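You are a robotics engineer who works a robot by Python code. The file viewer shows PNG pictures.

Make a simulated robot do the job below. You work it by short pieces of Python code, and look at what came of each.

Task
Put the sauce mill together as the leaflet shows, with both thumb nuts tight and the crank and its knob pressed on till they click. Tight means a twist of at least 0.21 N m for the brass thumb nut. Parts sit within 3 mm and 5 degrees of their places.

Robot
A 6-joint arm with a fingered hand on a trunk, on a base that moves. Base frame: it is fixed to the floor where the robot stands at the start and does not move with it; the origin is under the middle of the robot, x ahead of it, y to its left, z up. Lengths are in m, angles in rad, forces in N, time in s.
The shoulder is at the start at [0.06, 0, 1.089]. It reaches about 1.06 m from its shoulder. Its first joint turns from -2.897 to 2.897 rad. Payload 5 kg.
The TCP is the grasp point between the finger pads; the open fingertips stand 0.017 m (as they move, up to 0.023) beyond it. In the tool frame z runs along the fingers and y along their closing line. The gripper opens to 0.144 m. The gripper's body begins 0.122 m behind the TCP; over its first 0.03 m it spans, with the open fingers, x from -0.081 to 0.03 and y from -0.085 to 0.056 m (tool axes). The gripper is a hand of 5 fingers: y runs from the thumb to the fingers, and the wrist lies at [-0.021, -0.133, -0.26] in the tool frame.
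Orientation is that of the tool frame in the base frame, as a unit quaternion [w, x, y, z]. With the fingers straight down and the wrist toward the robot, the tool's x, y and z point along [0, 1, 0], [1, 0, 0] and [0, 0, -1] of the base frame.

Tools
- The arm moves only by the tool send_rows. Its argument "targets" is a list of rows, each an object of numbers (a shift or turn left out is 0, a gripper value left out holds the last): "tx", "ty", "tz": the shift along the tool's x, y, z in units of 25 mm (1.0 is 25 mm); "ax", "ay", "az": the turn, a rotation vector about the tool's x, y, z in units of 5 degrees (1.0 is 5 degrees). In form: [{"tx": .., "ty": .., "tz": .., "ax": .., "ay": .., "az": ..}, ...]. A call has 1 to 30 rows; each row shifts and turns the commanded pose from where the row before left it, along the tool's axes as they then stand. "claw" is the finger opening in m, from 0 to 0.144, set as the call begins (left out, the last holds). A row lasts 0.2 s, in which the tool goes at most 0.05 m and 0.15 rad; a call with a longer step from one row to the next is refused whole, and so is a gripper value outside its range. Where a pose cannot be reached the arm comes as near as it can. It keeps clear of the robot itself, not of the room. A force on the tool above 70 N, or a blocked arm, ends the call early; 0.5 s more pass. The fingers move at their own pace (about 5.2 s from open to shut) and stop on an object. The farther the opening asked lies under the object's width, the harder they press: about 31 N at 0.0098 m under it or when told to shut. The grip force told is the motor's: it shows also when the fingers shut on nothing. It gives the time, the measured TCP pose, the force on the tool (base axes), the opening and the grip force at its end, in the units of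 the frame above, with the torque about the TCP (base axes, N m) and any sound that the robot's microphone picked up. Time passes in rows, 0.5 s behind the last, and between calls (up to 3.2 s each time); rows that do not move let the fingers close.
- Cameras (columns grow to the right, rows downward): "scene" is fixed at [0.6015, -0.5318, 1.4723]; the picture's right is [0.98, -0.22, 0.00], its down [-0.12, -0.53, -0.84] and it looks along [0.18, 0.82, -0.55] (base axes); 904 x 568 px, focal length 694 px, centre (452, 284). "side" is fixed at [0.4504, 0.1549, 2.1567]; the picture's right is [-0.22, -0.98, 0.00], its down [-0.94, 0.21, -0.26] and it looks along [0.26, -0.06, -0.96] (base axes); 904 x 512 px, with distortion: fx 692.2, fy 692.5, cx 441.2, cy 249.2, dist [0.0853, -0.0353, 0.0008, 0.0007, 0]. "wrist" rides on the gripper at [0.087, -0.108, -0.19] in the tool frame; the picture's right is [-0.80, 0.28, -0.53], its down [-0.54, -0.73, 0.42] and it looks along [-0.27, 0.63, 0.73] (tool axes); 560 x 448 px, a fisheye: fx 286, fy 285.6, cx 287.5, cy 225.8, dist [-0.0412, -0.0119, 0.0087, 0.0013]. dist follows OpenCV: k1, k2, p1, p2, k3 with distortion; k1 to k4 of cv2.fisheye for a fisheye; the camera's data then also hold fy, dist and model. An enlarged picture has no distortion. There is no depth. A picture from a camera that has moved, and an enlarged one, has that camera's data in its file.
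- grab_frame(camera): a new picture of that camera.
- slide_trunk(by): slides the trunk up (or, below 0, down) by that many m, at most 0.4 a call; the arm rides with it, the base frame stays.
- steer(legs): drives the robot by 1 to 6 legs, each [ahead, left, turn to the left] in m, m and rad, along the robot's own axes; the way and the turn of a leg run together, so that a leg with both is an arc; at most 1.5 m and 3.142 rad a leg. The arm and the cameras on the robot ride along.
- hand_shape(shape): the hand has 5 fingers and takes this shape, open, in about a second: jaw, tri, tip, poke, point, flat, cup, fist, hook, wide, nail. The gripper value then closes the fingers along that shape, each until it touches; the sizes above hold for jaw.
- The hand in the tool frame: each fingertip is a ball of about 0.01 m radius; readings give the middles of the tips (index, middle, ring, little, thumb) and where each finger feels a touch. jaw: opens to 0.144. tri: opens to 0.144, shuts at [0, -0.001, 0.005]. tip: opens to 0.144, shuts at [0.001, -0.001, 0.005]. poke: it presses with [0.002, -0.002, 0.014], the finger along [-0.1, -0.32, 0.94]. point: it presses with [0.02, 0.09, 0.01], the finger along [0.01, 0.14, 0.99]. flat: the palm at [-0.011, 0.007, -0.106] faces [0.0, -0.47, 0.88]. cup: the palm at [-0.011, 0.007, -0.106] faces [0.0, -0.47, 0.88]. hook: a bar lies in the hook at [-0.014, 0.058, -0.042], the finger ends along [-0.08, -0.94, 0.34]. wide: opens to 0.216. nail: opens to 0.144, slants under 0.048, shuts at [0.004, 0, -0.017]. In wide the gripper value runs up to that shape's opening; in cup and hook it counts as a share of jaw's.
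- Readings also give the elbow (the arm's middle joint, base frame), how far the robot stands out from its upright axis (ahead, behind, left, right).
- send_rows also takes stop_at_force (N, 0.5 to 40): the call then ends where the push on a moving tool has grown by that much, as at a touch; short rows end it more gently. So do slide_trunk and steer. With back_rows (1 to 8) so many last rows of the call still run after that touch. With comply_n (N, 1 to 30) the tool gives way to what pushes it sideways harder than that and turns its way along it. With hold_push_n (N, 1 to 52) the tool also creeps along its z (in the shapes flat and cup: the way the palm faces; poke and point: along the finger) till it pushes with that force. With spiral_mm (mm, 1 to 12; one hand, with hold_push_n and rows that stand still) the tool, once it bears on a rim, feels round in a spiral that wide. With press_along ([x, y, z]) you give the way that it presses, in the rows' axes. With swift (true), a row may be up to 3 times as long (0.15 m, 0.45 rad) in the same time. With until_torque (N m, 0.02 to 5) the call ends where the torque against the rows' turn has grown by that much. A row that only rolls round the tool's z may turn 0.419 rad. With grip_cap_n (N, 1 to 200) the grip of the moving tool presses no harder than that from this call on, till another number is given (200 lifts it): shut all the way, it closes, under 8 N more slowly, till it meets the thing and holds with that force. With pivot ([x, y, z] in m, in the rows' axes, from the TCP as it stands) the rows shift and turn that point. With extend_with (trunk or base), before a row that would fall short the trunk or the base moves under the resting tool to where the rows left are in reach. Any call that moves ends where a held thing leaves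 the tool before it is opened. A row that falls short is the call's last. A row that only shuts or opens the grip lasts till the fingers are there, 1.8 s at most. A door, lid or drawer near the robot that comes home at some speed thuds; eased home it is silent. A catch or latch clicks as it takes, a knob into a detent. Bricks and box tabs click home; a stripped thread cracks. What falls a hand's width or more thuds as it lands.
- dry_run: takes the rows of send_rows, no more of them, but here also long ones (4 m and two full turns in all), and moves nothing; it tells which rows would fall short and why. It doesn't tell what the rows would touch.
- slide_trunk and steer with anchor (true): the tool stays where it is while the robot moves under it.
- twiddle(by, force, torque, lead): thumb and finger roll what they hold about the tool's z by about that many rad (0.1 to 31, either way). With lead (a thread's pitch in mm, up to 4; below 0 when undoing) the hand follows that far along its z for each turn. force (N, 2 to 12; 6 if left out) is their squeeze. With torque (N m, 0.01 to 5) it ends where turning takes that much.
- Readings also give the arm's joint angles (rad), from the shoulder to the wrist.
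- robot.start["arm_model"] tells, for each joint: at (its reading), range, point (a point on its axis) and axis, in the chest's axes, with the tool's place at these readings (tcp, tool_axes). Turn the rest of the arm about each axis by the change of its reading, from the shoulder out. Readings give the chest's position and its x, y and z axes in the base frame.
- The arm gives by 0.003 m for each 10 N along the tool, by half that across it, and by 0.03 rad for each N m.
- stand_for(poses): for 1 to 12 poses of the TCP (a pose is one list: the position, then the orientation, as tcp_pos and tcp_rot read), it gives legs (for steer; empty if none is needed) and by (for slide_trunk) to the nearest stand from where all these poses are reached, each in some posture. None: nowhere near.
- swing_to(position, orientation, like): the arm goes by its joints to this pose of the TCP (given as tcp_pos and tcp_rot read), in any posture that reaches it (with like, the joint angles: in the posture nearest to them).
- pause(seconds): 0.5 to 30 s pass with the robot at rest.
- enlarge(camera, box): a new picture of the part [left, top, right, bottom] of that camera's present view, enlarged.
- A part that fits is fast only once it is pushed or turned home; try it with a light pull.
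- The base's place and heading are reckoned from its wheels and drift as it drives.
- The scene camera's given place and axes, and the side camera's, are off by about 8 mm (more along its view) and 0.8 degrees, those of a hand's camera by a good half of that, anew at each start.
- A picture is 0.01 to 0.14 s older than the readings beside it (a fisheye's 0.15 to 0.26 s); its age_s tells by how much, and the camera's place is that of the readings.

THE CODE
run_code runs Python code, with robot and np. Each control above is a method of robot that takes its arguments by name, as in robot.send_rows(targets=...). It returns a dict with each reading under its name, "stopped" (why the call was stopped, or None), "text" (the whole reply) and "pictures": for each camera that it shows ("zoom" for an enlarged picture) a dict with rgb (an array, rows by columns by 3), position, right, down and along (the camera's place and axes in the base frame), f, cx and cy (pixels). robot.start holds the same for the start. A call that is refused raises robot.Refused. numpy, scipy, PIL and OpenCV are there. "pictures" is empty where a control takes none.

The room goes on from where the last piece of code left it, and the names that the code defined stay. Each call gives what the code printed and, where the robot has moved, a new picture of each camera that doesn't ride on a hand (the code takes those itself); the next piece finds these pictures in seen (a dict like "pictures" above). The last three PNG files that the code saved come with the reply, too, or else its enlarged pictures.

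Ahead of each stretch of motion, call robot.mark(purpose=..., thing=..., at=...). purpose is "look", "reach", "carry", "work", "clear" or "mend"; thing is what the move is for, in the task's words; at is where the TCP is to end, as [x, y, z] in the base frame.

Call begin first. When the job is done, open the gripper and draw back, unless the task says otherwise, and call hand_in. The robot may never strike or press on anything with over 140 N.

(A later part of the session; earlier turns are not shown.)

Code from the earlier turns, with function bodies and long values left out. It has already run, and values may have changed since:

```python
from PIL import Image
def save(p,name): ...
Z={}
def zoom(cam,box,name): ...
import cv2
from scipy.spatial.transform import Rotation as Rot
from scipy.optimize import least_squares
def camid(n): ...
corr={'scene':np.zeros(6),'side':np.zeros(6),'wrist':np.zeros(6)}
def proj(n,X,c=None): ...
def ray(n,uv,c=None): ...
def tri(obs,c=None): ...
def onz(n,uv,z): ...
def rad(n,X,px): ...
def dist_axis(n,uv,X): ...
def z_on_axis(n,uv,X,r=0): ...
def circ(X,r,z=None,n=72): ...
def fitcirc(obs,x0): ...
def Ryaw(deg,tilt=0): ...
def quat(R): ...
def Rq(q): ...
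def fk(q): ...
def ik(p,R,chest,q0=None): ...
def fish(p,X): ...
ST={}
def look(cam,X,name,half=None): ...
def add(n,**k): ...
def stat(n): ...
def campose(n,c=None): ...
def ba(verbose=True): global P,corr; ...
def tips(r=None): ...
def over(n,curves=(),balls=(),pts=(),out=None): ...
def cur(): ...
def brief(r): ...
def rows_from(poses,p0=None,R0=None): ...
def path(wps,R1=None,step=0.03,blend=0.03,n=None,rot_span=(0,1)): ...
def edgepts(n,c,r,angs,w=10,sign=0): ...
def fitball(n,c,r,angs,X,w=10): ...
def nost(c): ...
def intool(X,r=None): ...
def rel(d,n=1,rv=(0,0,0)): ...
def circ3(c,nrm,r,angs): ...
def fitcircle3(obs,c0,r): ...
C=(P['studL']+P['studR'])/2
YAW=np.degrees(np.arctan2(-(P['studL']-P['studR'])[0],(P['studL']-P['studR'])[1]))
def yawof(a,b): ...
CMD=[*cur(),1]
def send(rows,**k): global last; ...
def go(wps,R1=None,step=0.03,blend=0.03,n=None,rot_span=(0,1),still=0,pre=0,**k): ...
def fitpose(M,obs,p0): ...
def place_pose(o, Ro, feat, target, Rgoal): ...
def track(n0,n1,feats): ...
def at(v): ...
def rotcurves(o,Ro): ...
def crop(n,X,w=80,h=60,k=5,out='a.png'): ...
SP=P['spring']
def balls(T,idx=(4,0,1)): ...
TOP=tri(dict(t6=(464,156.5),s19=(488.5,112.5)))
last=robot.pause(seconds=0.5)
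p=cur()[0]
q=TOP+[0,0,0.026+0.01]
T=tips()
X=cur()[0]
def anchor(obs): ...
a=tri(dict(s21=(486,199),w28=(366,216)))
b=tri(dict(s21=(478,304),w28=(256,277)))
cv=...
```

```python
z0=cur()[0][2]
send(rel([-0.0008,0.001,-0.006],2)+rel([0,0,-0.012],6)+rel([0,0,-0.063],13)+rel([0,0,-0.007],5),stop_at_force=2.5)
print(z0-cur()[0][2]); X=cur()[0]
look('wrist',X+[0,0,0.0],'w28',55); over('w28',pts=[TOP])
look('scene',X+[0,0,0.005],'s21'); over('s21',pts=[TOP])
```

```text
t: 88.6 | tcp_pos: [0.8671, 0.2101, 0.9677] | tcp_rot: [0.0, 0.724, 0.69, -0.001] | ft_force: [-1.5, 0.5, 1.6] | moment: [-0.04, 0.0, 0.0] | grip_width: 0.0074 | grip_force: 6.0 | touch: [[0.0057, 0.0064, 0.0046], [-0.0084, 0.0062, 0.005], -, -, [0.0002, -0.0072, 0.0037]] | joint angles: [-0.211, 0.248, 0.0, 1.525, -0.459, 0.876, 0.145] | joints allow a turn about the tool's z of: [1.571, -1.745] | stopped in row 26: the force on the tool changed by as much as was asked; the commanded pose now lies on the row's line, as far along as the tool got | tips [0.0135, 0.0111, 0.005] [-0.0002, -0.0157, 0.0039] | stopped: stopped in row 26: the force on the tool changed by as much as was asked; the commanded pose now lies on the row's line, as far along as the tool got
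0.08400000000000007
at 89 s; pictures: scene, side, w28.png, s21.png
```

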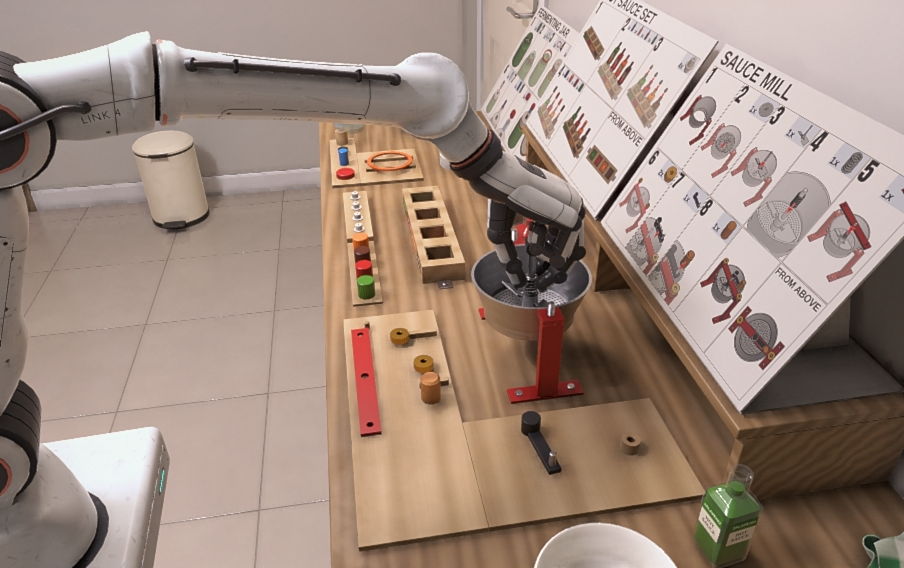

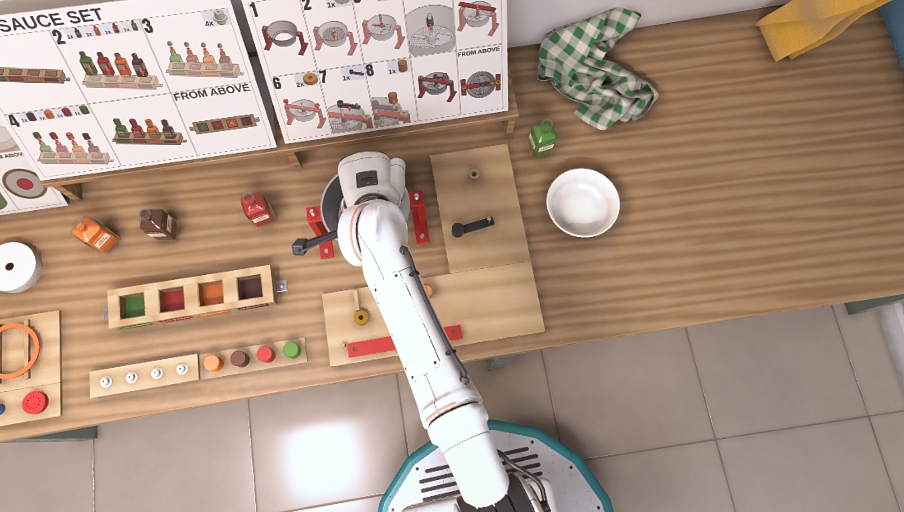

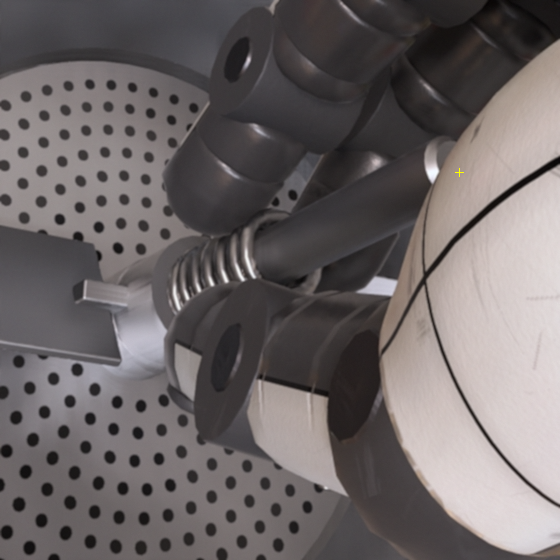

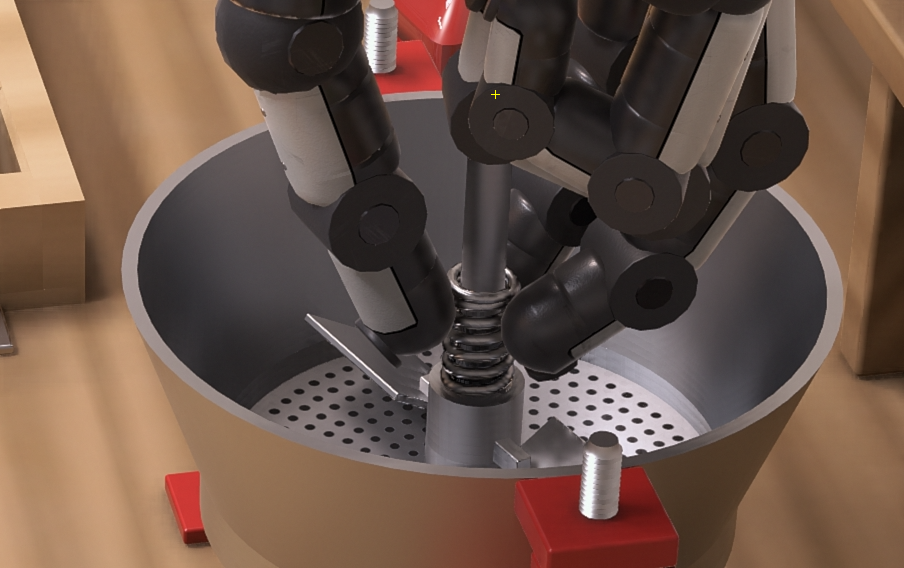

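```python
p=cur()[0]; B=P['barM']; BY=yawof(P['barL'],P['barR']); print(BY)
robot.mark(purpose='clear',thing='spring',at=[p[0],p[1],1.06])
send([{}],claw=0.034,grip_cap_n=200)
robot.mark(purpose='reach',thing='cross bar',at=[B[0],B[1]-0.004,0.845])
go([[p[0],p[1],1.07],[0.76,0.195,1.06],[B[0],B[1]-0.004,0.97]],Ryaw(BY),step=0.035,blend=0.028)
last=robot.hand_shape(shape='nail'); print(last['fingertips'])
go([[B[0],B[1]-0.004,0.90]],Ryaw(BY),n=11,claw=0.038,still=2)
T=tips(); print(last['fingertips'],intool(B))
look('side',[C[0],C[1],0.96],'t6'); over('t6',pts=[TOP])
look('wrist',cur()[0]+[0,0,0.005],'w29',55); over('w29',balls=balls(T,(0,4)),pts=[B])
look('scene',cur()[0]+[0,0,0.015],'s22'); over('s22',balls=balls(T,(0,4)),pts=[B])
```

```text
-2.4869018416679647
t: 90.1 | tcp_pos: [0.8671, 0.21, 0.9675] | tcp_rot: [0.0, 0.724, 0.689, 0.0] | ft_force: [0.1, -0.7, -0.3] | mean force: [0.28, 0.01, 0.62] | moment: [0.01, -0.01, 0.02] | grip_width: 0.0333 | grip_force: 0.0 | joint angles: [-0.211, 0.248, 0.0, 1.525, -0.459, 0.876, 0.145] | joints allow a turn about the tool's z of: [1.571, -1.745] | tips [0.0131, 0.0268, 0.0055] [-0.0004, -0.0285, 0.0041] | stopped: None
t: 93.7 | tcp_pos: [0.6314, 0.1884, 0.9676] | tcp_rot: [0.0, 0.722, 0.692, -0.001] | ft_force: [0.2, -0.6, 1.4] | moment: [-0.01, -0.01, 0.0] | grip_width: 0.0334 | grip_force: 0.0 | joint angles: [-0.297, -0.419, 0.0, 2.206, -0.522, 0.883, 0.253] | joints allow a turn about the tool's z of: [3.665, -2.269] | tips [0.0131, 0.0268, 0.0055] [-0.0004, -0.0285, 0.0041] | stopped: None
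[[0.001, 0.0771, 0.0048], [-0.0136, -0.0064, -0.0643], [-0.0346, -0.0102, -0.0793], [-0.0511, -0.0114, -0.0876], [-0.0002, -0.0822, 0.0032]]
t: 97.4 | tcp_pos: [0.6313, 0.1889, 0.8999] | tcp_rot: [0.0, 0.722, 0.692, -0.001] | ft_force: [-0.2, 0.4, 1.0] | mean force: [-0.26, 0.18, -0.23] | moment: [0.0, -0.02, 0.02] | grip_width: 0.0393 | grip_force: 0.0 | joint angles: [-0.297, -0.372, 0.0, 2.342, -0.541, 0.679, 0.407] | joints allow a turn about the tool's z of: [3.665, 0.0] | tips [0.0023, 0.0305, -0.0158] [0.0019, -0.0313, -0.0175] | stopped: None
[[0.0023, 0.0305, -0.0158], [-0.0122, -0.0051, -0.0667], [-0.0346, -0.0102, -0.0793], [-0.0511, -0.0114, -0.0876], [0.0019, -0.0313, -0.0175]] [2.75678781e-03 6.32181283e-05 4.52633397e-02]
at 97 s; pictures: scene, side, t6.png, w29.png, s22.png
```

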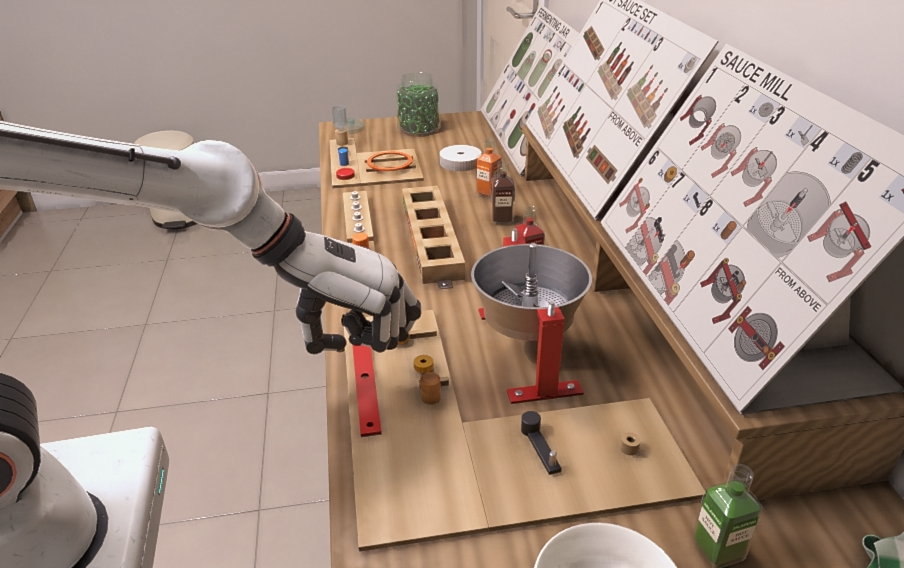

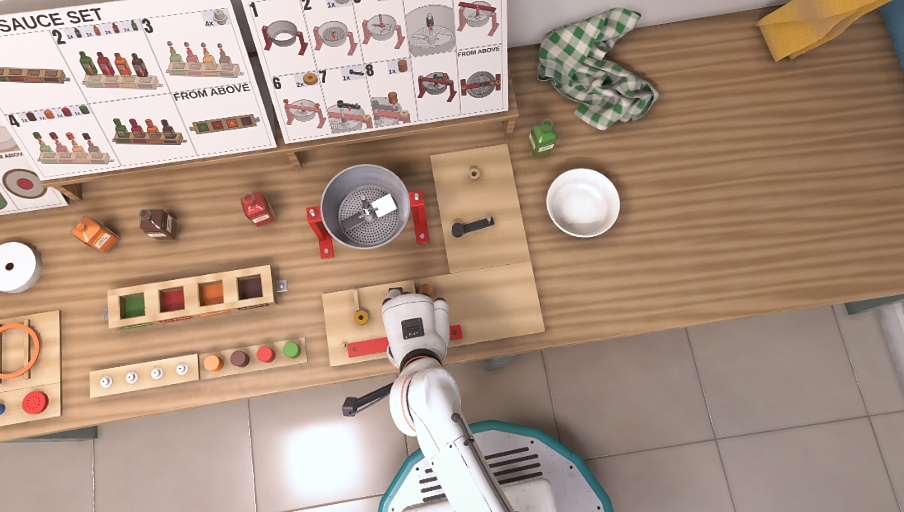

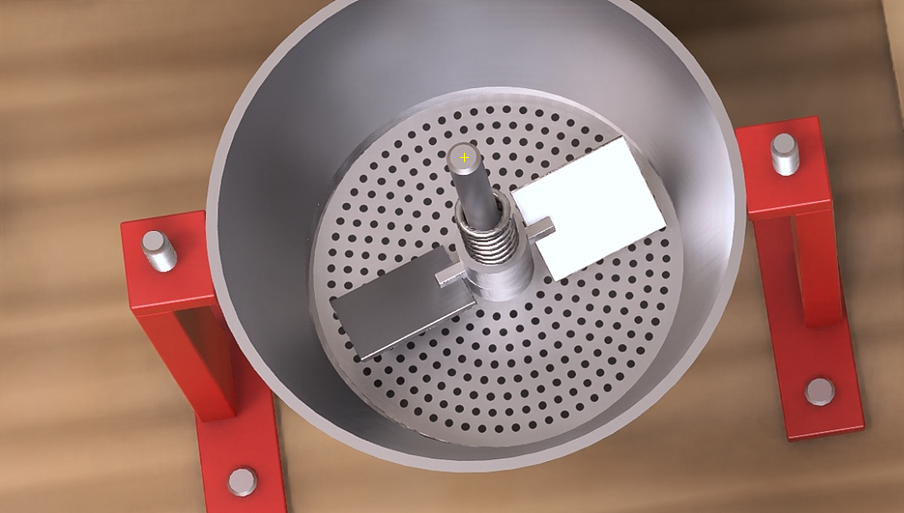

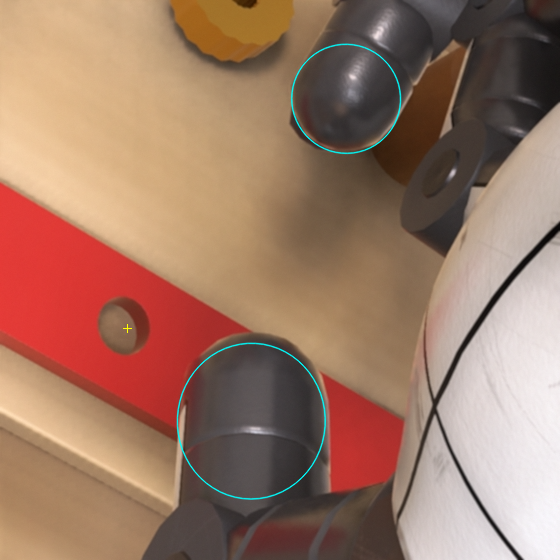

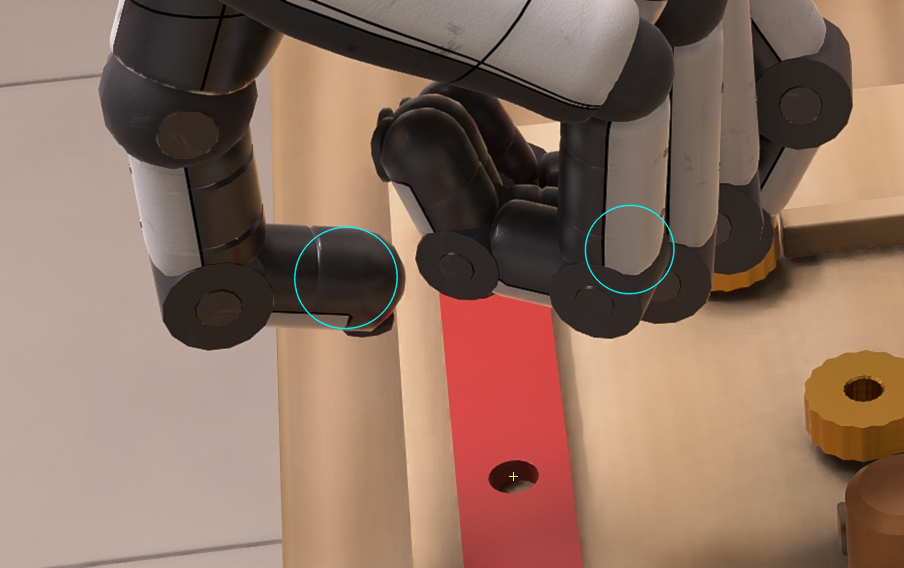

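```python
send(rel([0.0003,0,-0.05],10)+rel([0,0,-0.012],10),stop_at_force=2.5)
T=tips(); print(last['fingertips'],intool(B))
look('wrist',B+[0,0,0.005],'w29',55); over('w29',balls=balls(T,(0,4)),pts=[B])
look('scene',B+[0,0,0.005],'s22'); over('s22',balls=balls(T,(0,4)),pts=[B])
```

```text
t: 101.8 | tcp_pos: [0.6325, 0.1877, 0.8426] | tcp_rot: [0.001, 0.722, 0.692, 0.0] | ft_force: [-0.4, -0.2, 0.7] | moment: [0.0, 0.0, -0.02] | grip_width: 0.0393 | grip_force: 0.1 | touch: [[0.0074, 0.024, -0.0051], -, -, -, -] | joint angles: [-0.29, -0.298, 0.0, 2.433, -0.609, 0.499, 0.585] | joints allow a turn about the tool's z of: [3.491, 0.0] | stopped in row 19: the force on the tool changed by as much as was asked; the commanded pose now lies on the row's line, as far along as the tool got | tips [0.0036, 0.0286, -0.0157] [0.0019, -0.0313, -0.0175] | stopped: stopped in row 19: the force on the tool changed by as much as was asked; the commanded pose now lies on the row's line, as far along as the tool got
[[0.0036, 0.0286, -0.0157], [-0.0122, -0.0051, -0.0667], [-0.0346, -0.0102, -0.0793], [-0.0511, -0.0114, -0.0876], [0.0019, -0.0313, -0.0175]] [ 0.0038228  -0.00123186 -0.01203978]
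at 102 s; pictures: scene, side, w29.png, s22.png
```

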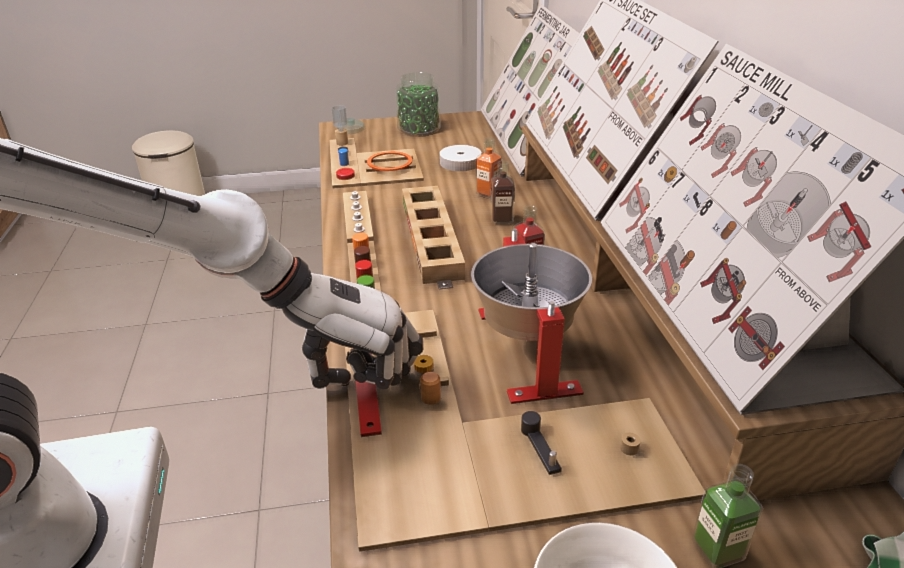

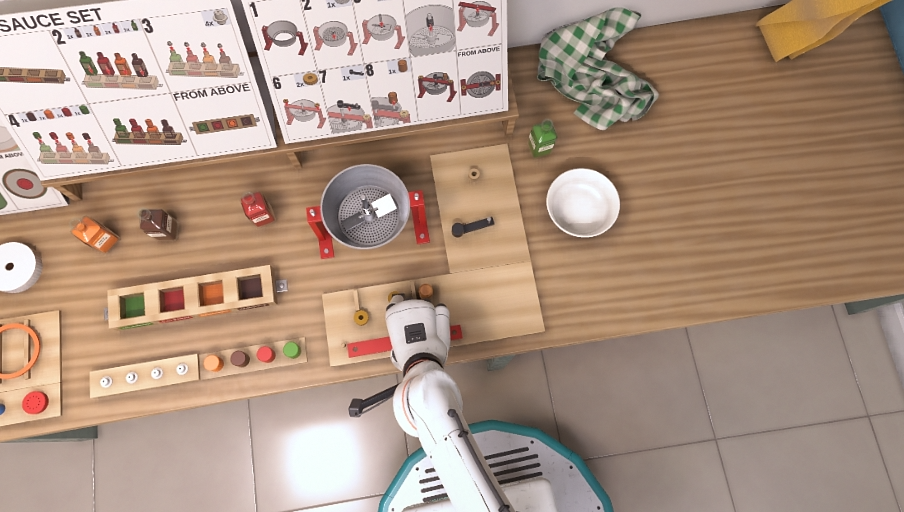

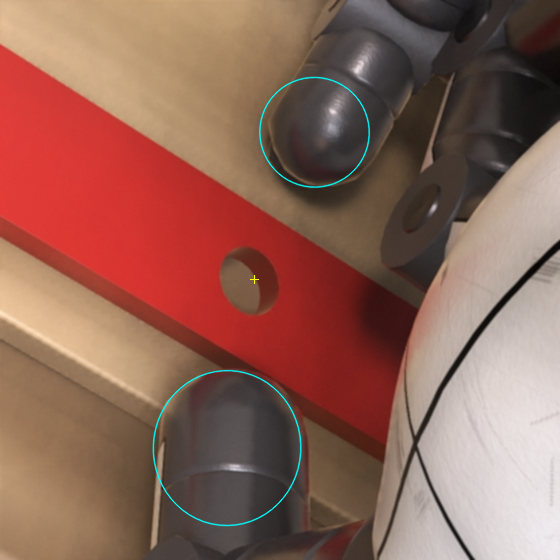

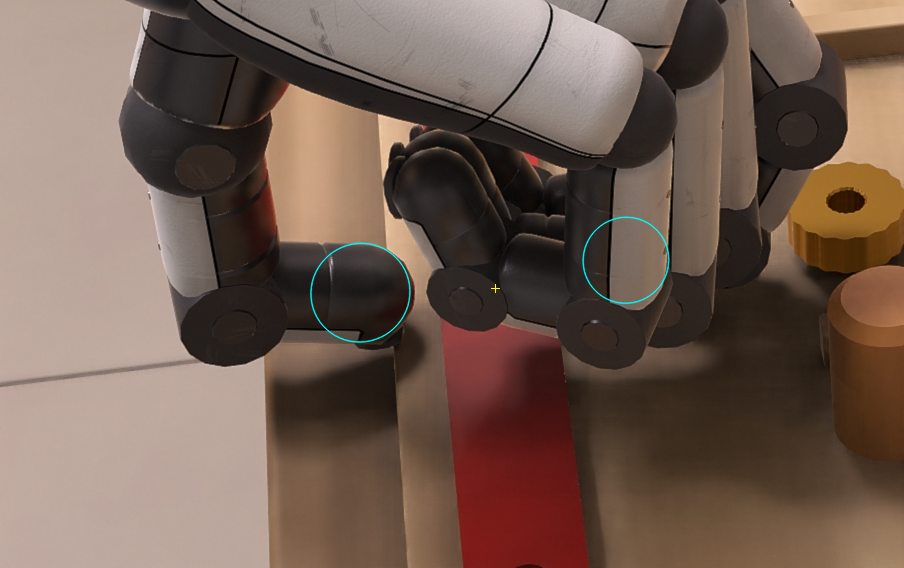

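```python
send([{}]*4,claw=0.0,grip_cap_n=10,hold_push_n=2)
T=tips(); print(last['fingertips'],intool(B))
look('wrist',B+[0,0,0.005],'w29',55); over('w29',balls=balls(T,(0,4)),pts=[B])
look('scene',B+[0,0,0.005],'s22',65); over('s22',balls=balls(T,(0,4)),pts=[B,P['barR']])
```

```text
t: 103.7 | tcp_pos: [0.6329, 0.1866, 0.8423] | tcp_rot: [0.0, 0.722, 0.692, 0.001] | ft_force: [1.5, -0.3, 2.9] | mean force: [0.81, -0.06, 2.76] | moment: [0.02, 0.03, 0.0] | grip_width: 0.0167 | grip_force: 5.1 | touch: [[0.0027, 0.0106, -0.0089], -, -, -, [0.0017, -0.0156, -0.0098]] | joint angles: [-0.29, -0.298, 0.0, 2.431, -0.609, 0.503, 0.583] | joints allow a turn about the tool's z of: [3.491, 0.0] | tips [0.0037, 0.017, -0.0152] [0.003, -0.024, -0.0174] | stopped: None
[[0.0037, 0.017, -0.0152], [-0.0122, -0.0048, -0.0746], [-0.0354, -0.0085, -0.085], [-0.0518, -0.0102, -0.0933], [0.003, -0.024, -0.0174]] [ 0.00493931 -0.00167847 -0.0123279 ]
at 104 s; pictures: scene, side, w29.png, s22.png
```

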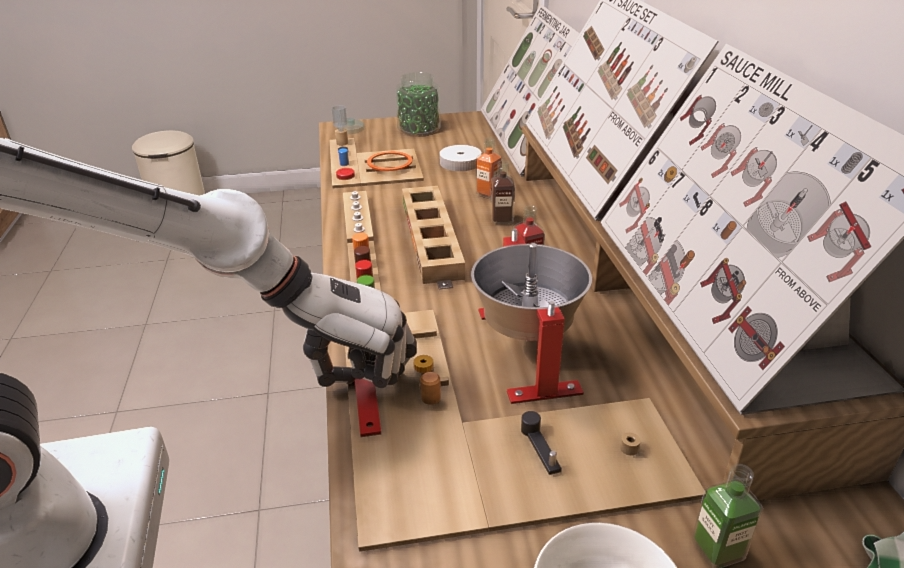

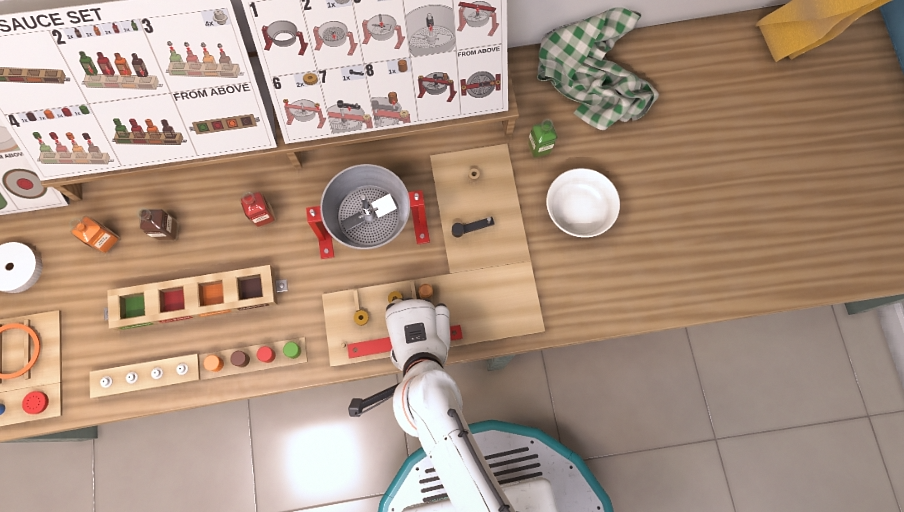

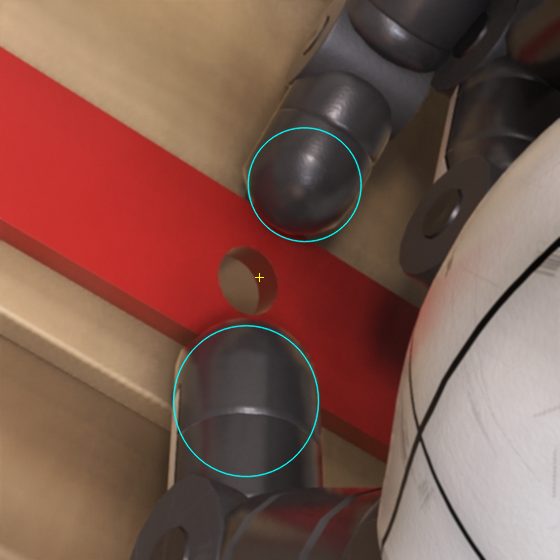

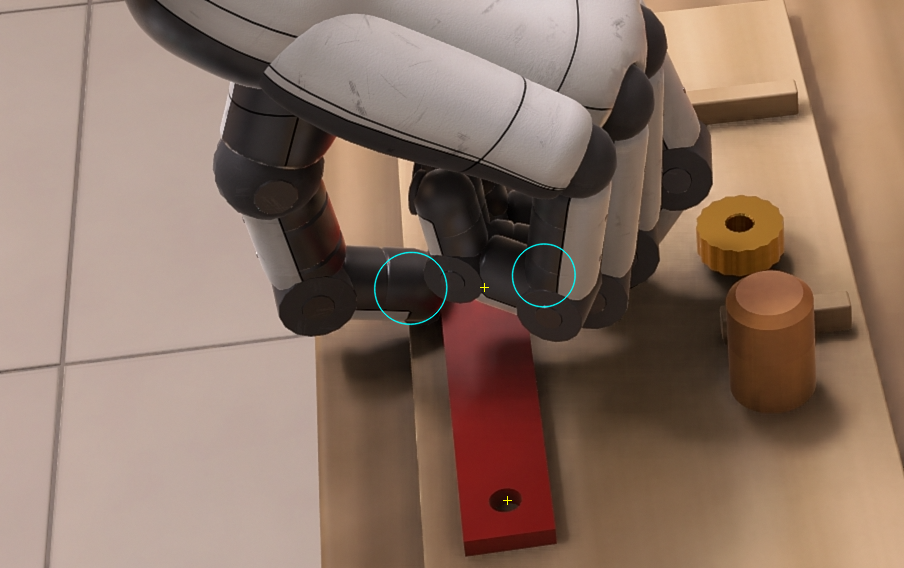

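```python
robot.mark(purpose='carry',thing='cross bar',at=[C[0]+0.002,C[1]-0.005,0.965])
send([{}]+rel([0,0,0.004],1)+rel([0,0,0.016],2)+[{}]*2)
T=tips(); print(last['fingertips'],intool(B)); up=np.array([0,0,0.0195])
look('wrist',B+[0,0.04,0.02],'w29',95); over('w29',pts=[B+up,P['barL']+up])
look('scene',B+[0,0,0.015],'s22',65); over('s22',pts=[B+up,P['barR']+up])
look('side',B+[0,0,0.02],'t7'); over('t7',pts=[P['barL']+up,P['barR']+up])
```

```text
t: 105.2 | tcp_pos: [0.6309, 0.1878, 0.8628] | tcp_rot: [0.001, 0.722, 0.692, 0.0] | ft_force: [0.4, 0.3, -0.1] | mean force: [-0.33, -0.22, -0.3] | moment: [-0.02, 0.03, 0.0] | grip_width: 0.0152 | grip_force: 10.2 | touch: [[-0.0017, 0.0103, -0.007], -, -, -, [-0.0021, -0.0161, -0.0053]] | joint angles: [-0.293, -0.33, 0.0, 2.403, -0.574, 0.564, 0.511] | joints allow a turn about the tool's z of: [3.491, 0.0] | tips [0.0048, 0.0171, -0.0152] [0.003, -0.024, -0.0174] | stopped: None
[[0.0048, 0.0171, -0.0152], [-0.0123, -0.0036, -0.0827], [-0.0347, -0.0073, -0.0915], [-0.0523, -0.0081, -0.0994], [0.003, -0.024, -0.0174]] [0.00381871 0.00034178 0.00816254]
at 105 s; pictures: scene, side, w29.png, s22.png, t7.png
```

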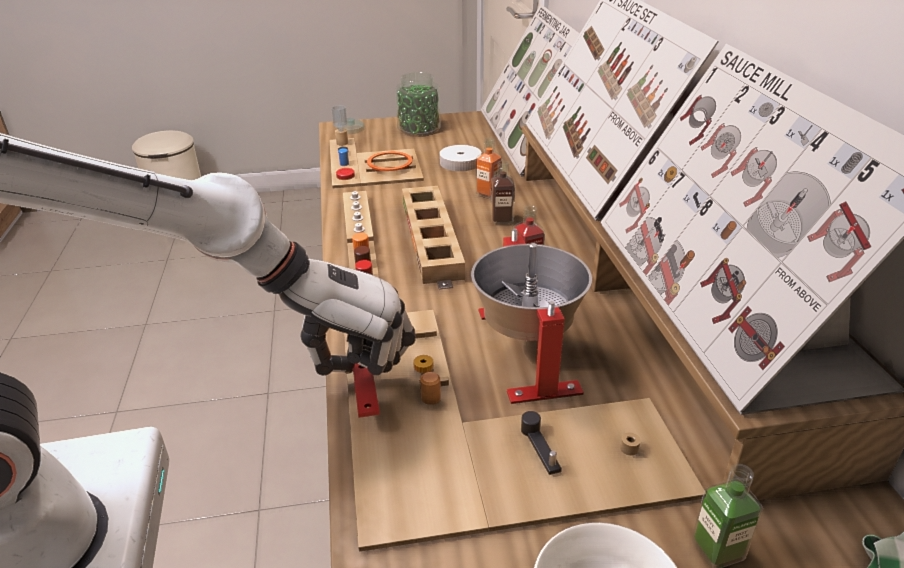

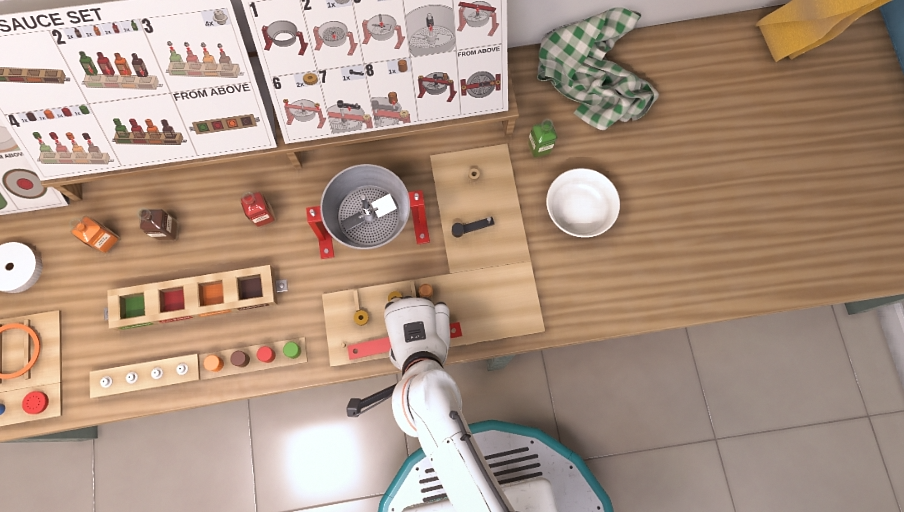

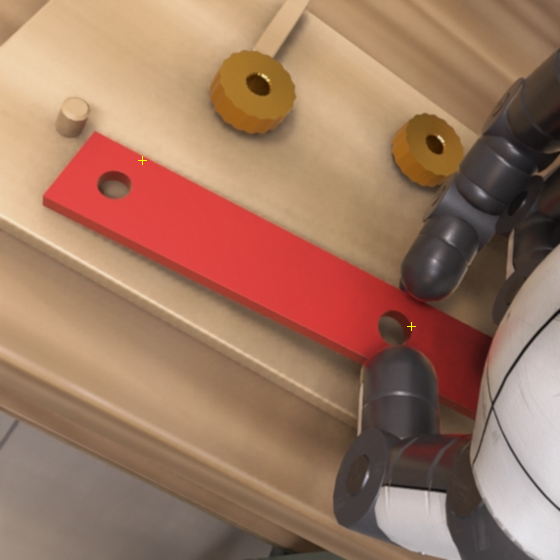

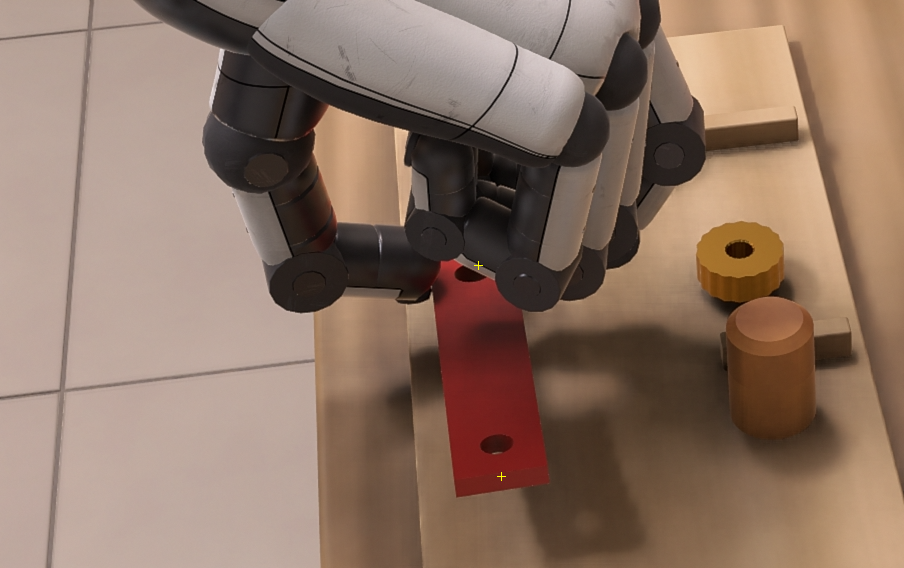

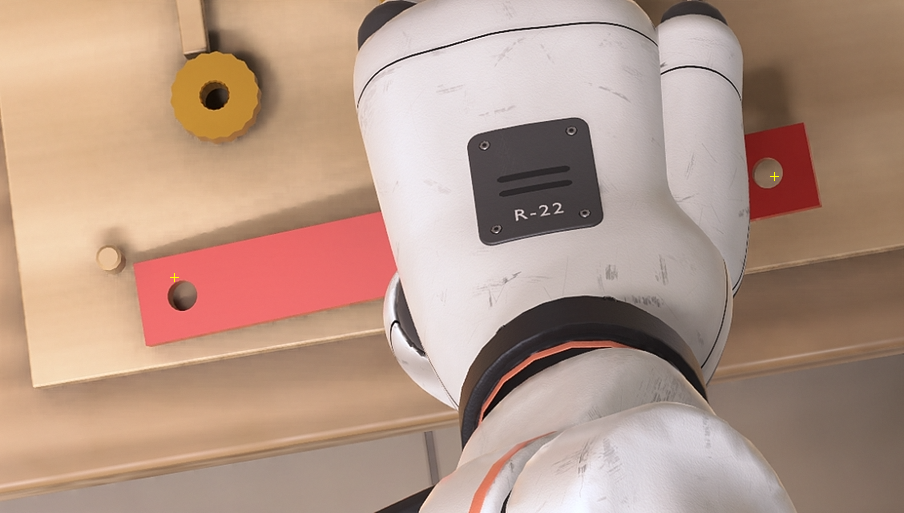

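```python
h=0.0936
BM=dict(L=np.array([0,h,0]),M=np.zeros(3),R=np.array([0,-h,0]),Lf=np.array([0.0128,0.1075,0]),Ln=np.array([-0.0128,0.1075,0]),Rf=np.array([0.0128,-0.1075,0]),Rn=np.array([-0.0128,-0.1075,0]))
anchor([('w29',P['nut1'],(258,83.5)),('w29',P['nut2'],(434.5,143.5))])
o,Ro=fitpose(BM,dict(w29=dict(L=(114,184.5),M=(394.5,328.5),Lf=(96,132),Ln=(44,194)),s22=dict(R=(496.5,444),Rf=(548,468),Rn=(455,481)),t7=dict(L=(182,295),R=(767,172.5),Lf=(134,264),Ln=(146,344),Rf=(804,123),Rn=(820,206))),B+up)
print(o,intool(o),np.degrees(Rot.from_matrix(Ro).as_rotvec()),[np.round(o+Ro@(BM[k]-[0,0,0.006]),4) for k in ('Lf','Ln')])
```

```text
anchor [ 1.9  1.5  0.6 -1.7  1.9  0.1] [ 0.7  0.3 -0.1  0.2]
res [-0.3  0.8  1.2 -2.4 -3.9 -0.4 -2.2  1.9  0.4  1.1 -0.8  0.1 -0.4 -0.7
  0.1 -0.8  1.6  0.2 -0.9 -1.2 -0.9 -0.3  0.8  0.   0.7 -1.6]
[0.62946182 0.19249368 0.87190573] [ 0.00461585 -0.00162281 -0.00911448] [-7.72121165  1.06547865 -1.49185263] [array([0.6448, 0.2978, 0.8513]), array([0.6192, 0.2985, 0.8517])]
at 105 s; pictures: none, as the robot has not moved
```

```python
FB=dict(w29=dict(L=(114,184.5),M=(394.5,328.5),Lf=(96,132),Ln=(44,194)),s22=dict(R=(496.5,444),Rf=(548,468),Rn=(455,481)),t7=dict(L=(182,295),R=(767,172.5),Lf=(134,264),Ln=(146,344),Rf=(804,123),Rn=(820,206)))
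last=robot.pause(seconds=1.0); brief(last)
look('wrist',B+[0,0.04,0.02],'w30',95); look('scene',B+[0,0,0.015],'s23',65); look('side',B+[0,0,0.02],'t8')
for a,b in (('w29','w30'),('s22','s23'),('t7','t8')):
    f=track(a,b,FB[a]); print({k:np.round(np.array(f[k])-FB[a][k],1).tolist() for k in f})
look('wrist',o,'w31'); look('scene',o,'s24'); Image.fromarray(cv2.convertScaleAbs(Z['s24']['rgb'],alpha=1.8)).save('s24.png')
```

```text
t: 106.2 | tcp_pos: [0.6309, 0.1877, 0.8627] | tcp_rot: [0.001, 0.722, 0.692, 0.0] | ft_force: [0.2, 0.1, -1.3] | mean force: [-0.04, -0.14, -0.7] | moment: [0.02, 0.02, 0.02] | grip_width: 0.0153 | grip_force: 10.3 | touch: [[-0.0025, 0.0104, -0.0061], -, -, -, [-0.0026, -0.0159, -0.0058]] | joint angles: [-0.291, -0.33, 0.0, 2.403, -0.574, 0.564, 0.511] | tips [0.0048, 0.0171, -0.0152] [0.003, -0.024, -0.0174] | stopped: None
{'L': [-4.7, 4.5], 'M': [-0.6, 0.3], 'Lf': [-4.5, 3.6], 'Ln': [-4.3, 5.8]}
{'R': [0.7, 0.6], 'Rf': [0.5, 0.2], 'Rn': [0.6, 0.6]}
{'L': [0.1, 0.2], 'R': [0.1, -0.3], 'Lf': [-0.0, 0.1], 'Ln': [0.2, 0.2], 'Rf': [0.1, -0.4], 'Rn': [0.0, -0.3]}
at 106 s; pictures: scene, side, t8.png, w31.png, s24.png
```

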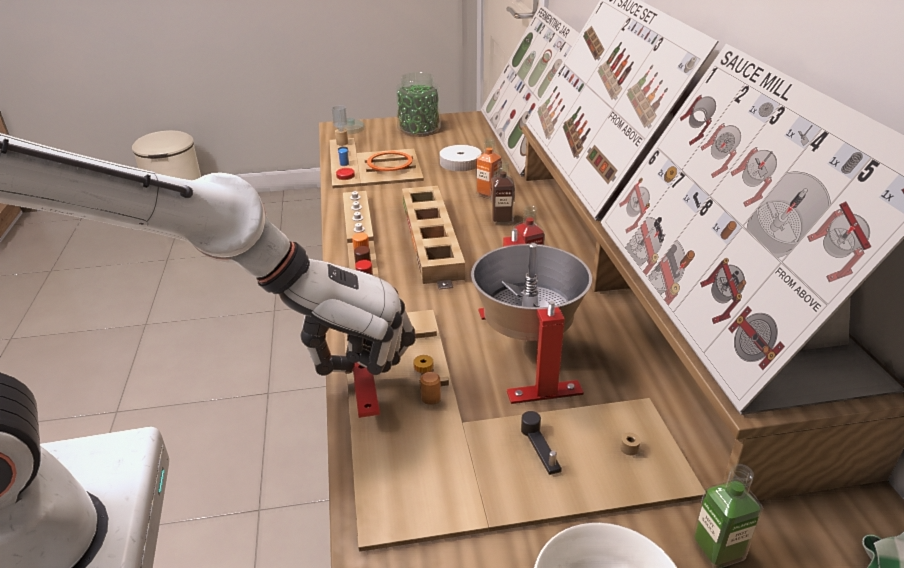

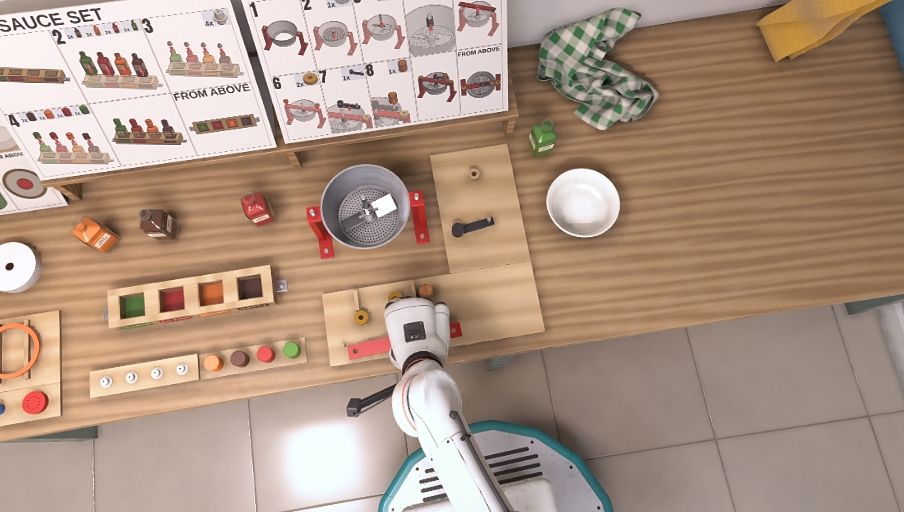

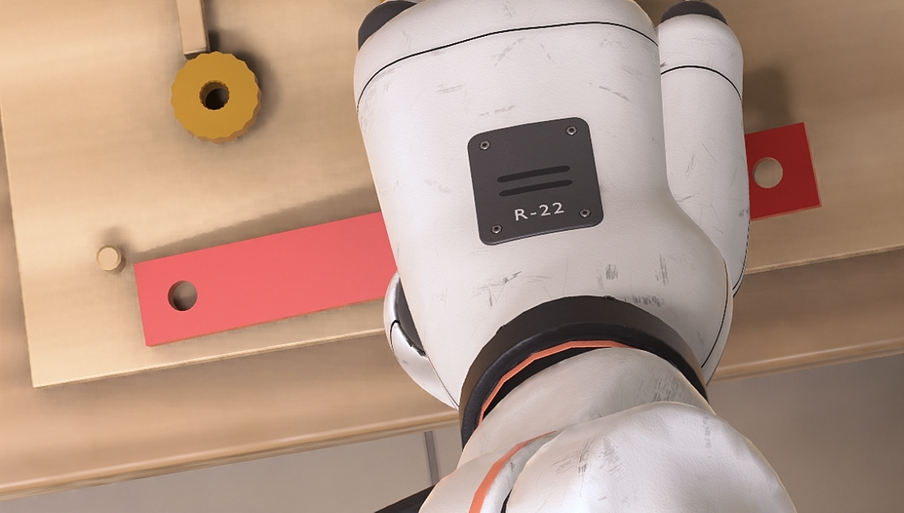

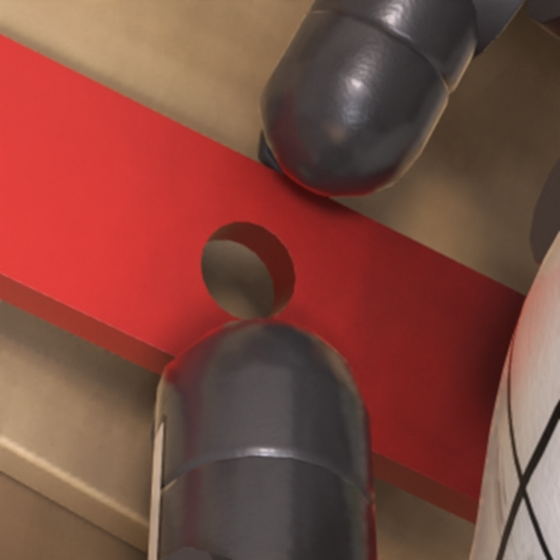

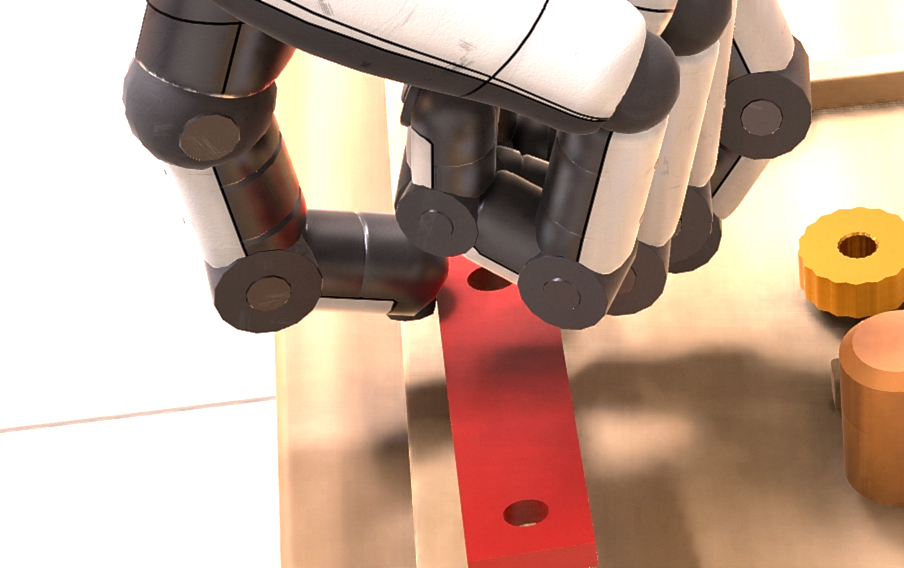

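```python
def Rlean(yaw,lean): return Rot.from_euler('z',yaw,degrees=True).as_matrix()@Rot.from_euler('x',lean,degrees=True).as_matrix()@Ryaw(0)
ch=np.array(last['chest position']); q0=last['joint angles']
for p_,l in [([0.63,0.19,0.865],10),([0.63,0.19,0.87],20),([0.63,0.19,0.89],32),([0.70,0.2,1.04],32),([0.87,0.205,1.05],32),([0.87,0.205,0.965],32)]:
    print(p_,l,*ik(np.array(p_),Rlean(YAW,l),ch,q0))
# little finger joints from the scene picture, taken to lie at tool x=-0.066
p,R=cur()
for uv in [(432,226),(561,294)]:
    oo,d=ray('s24',uv); a=R.T@(oo-p); b=R.T@d; print(a+b*(-0.066-a[0])/b[0])
```

```text
[0.63, 0.19, 0.865] 10 [-0.16 -0.36  2.44 -0.09  0.46  0.13] 0.0
[0.63, 0.19, 0.87] 20 [-0.01 -0.37  2.47  0.5   0.48 -0.44] 0.0
[0.63, 0.19, 0.89] 32 [ 0.16 -0.35  2.48  0.87  0.69 -0.87] 0.0
[0.7, 0.2, 1.04] 32 [ 0.1  -0.27  2.04  0.44  0.93 -0.44] 0.0
[0.87, 0.205, 1.05] 32 [ 0.06  0.2   1.51  0.38  0.95 -0.36] 0.0
[0.87, 0.205, 0.965] 32 [ 0.06  0.24  1.67  0.57  0.77 -0.5 ] 0.0
[-0.066      -0.01216082 -0.0818145 ]
[-0.066       0.01207843 -0.06000027]
at 106 s; pictures: none, as the robot has not moved
```

```python
piv=np.array([-0.0025,-0.003,-0.006]); p,R=CMD[0],CMD[1]; g=p+R@piv; poses=[]
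for t,dz in [(0.08,0),(0.24,0.0),(0.44,0.002),(0.64,0.005),(0.82,0.011),(0.95,0.02),(1,0.028)]:
    Rn=Rlean(BY,32*t); poses.append((g+[0,0,dz]-Rn@piv,Rn))
send(rows_from(poses,p,R)+[{}]*3)
X=at(piv)
look('wrist',X+[0,0.04,0.0],'w30',95); look('scene',X,'s23',65); look('side',X,'t8')
```

```text
t: 108.4 | tcp_pos: [0.6329, 0.1907, 0.8927] | tcp_rot: [-0.19, 0.695, 0.664, 0.198] | ft_force: [0.8, -1.2, -2.1] | mean force: [0.04, 0.47, -0.64] | moment: [-0.02, 0.01, 0.02] | grip_width: 0.0152 | grip_force: 9.8 | touch: [[-0.0013, 0.0099, -0.0063], -, -, -, [-0.0021, -0.016, -0.0061]] | joint angles: [0.155, -0.347, 0.0, 2.471, 0.855, 0.7, -0.867] | joints allow a turn about the tool's z of: [0.0, -1.571] | tips [0.0048, 0.0171, -0.0152] [0.003, -0.024, -0.0174] | stopped: None
at 108 s; pictures: scene, side, w30.png, s23.png, t8.png
```

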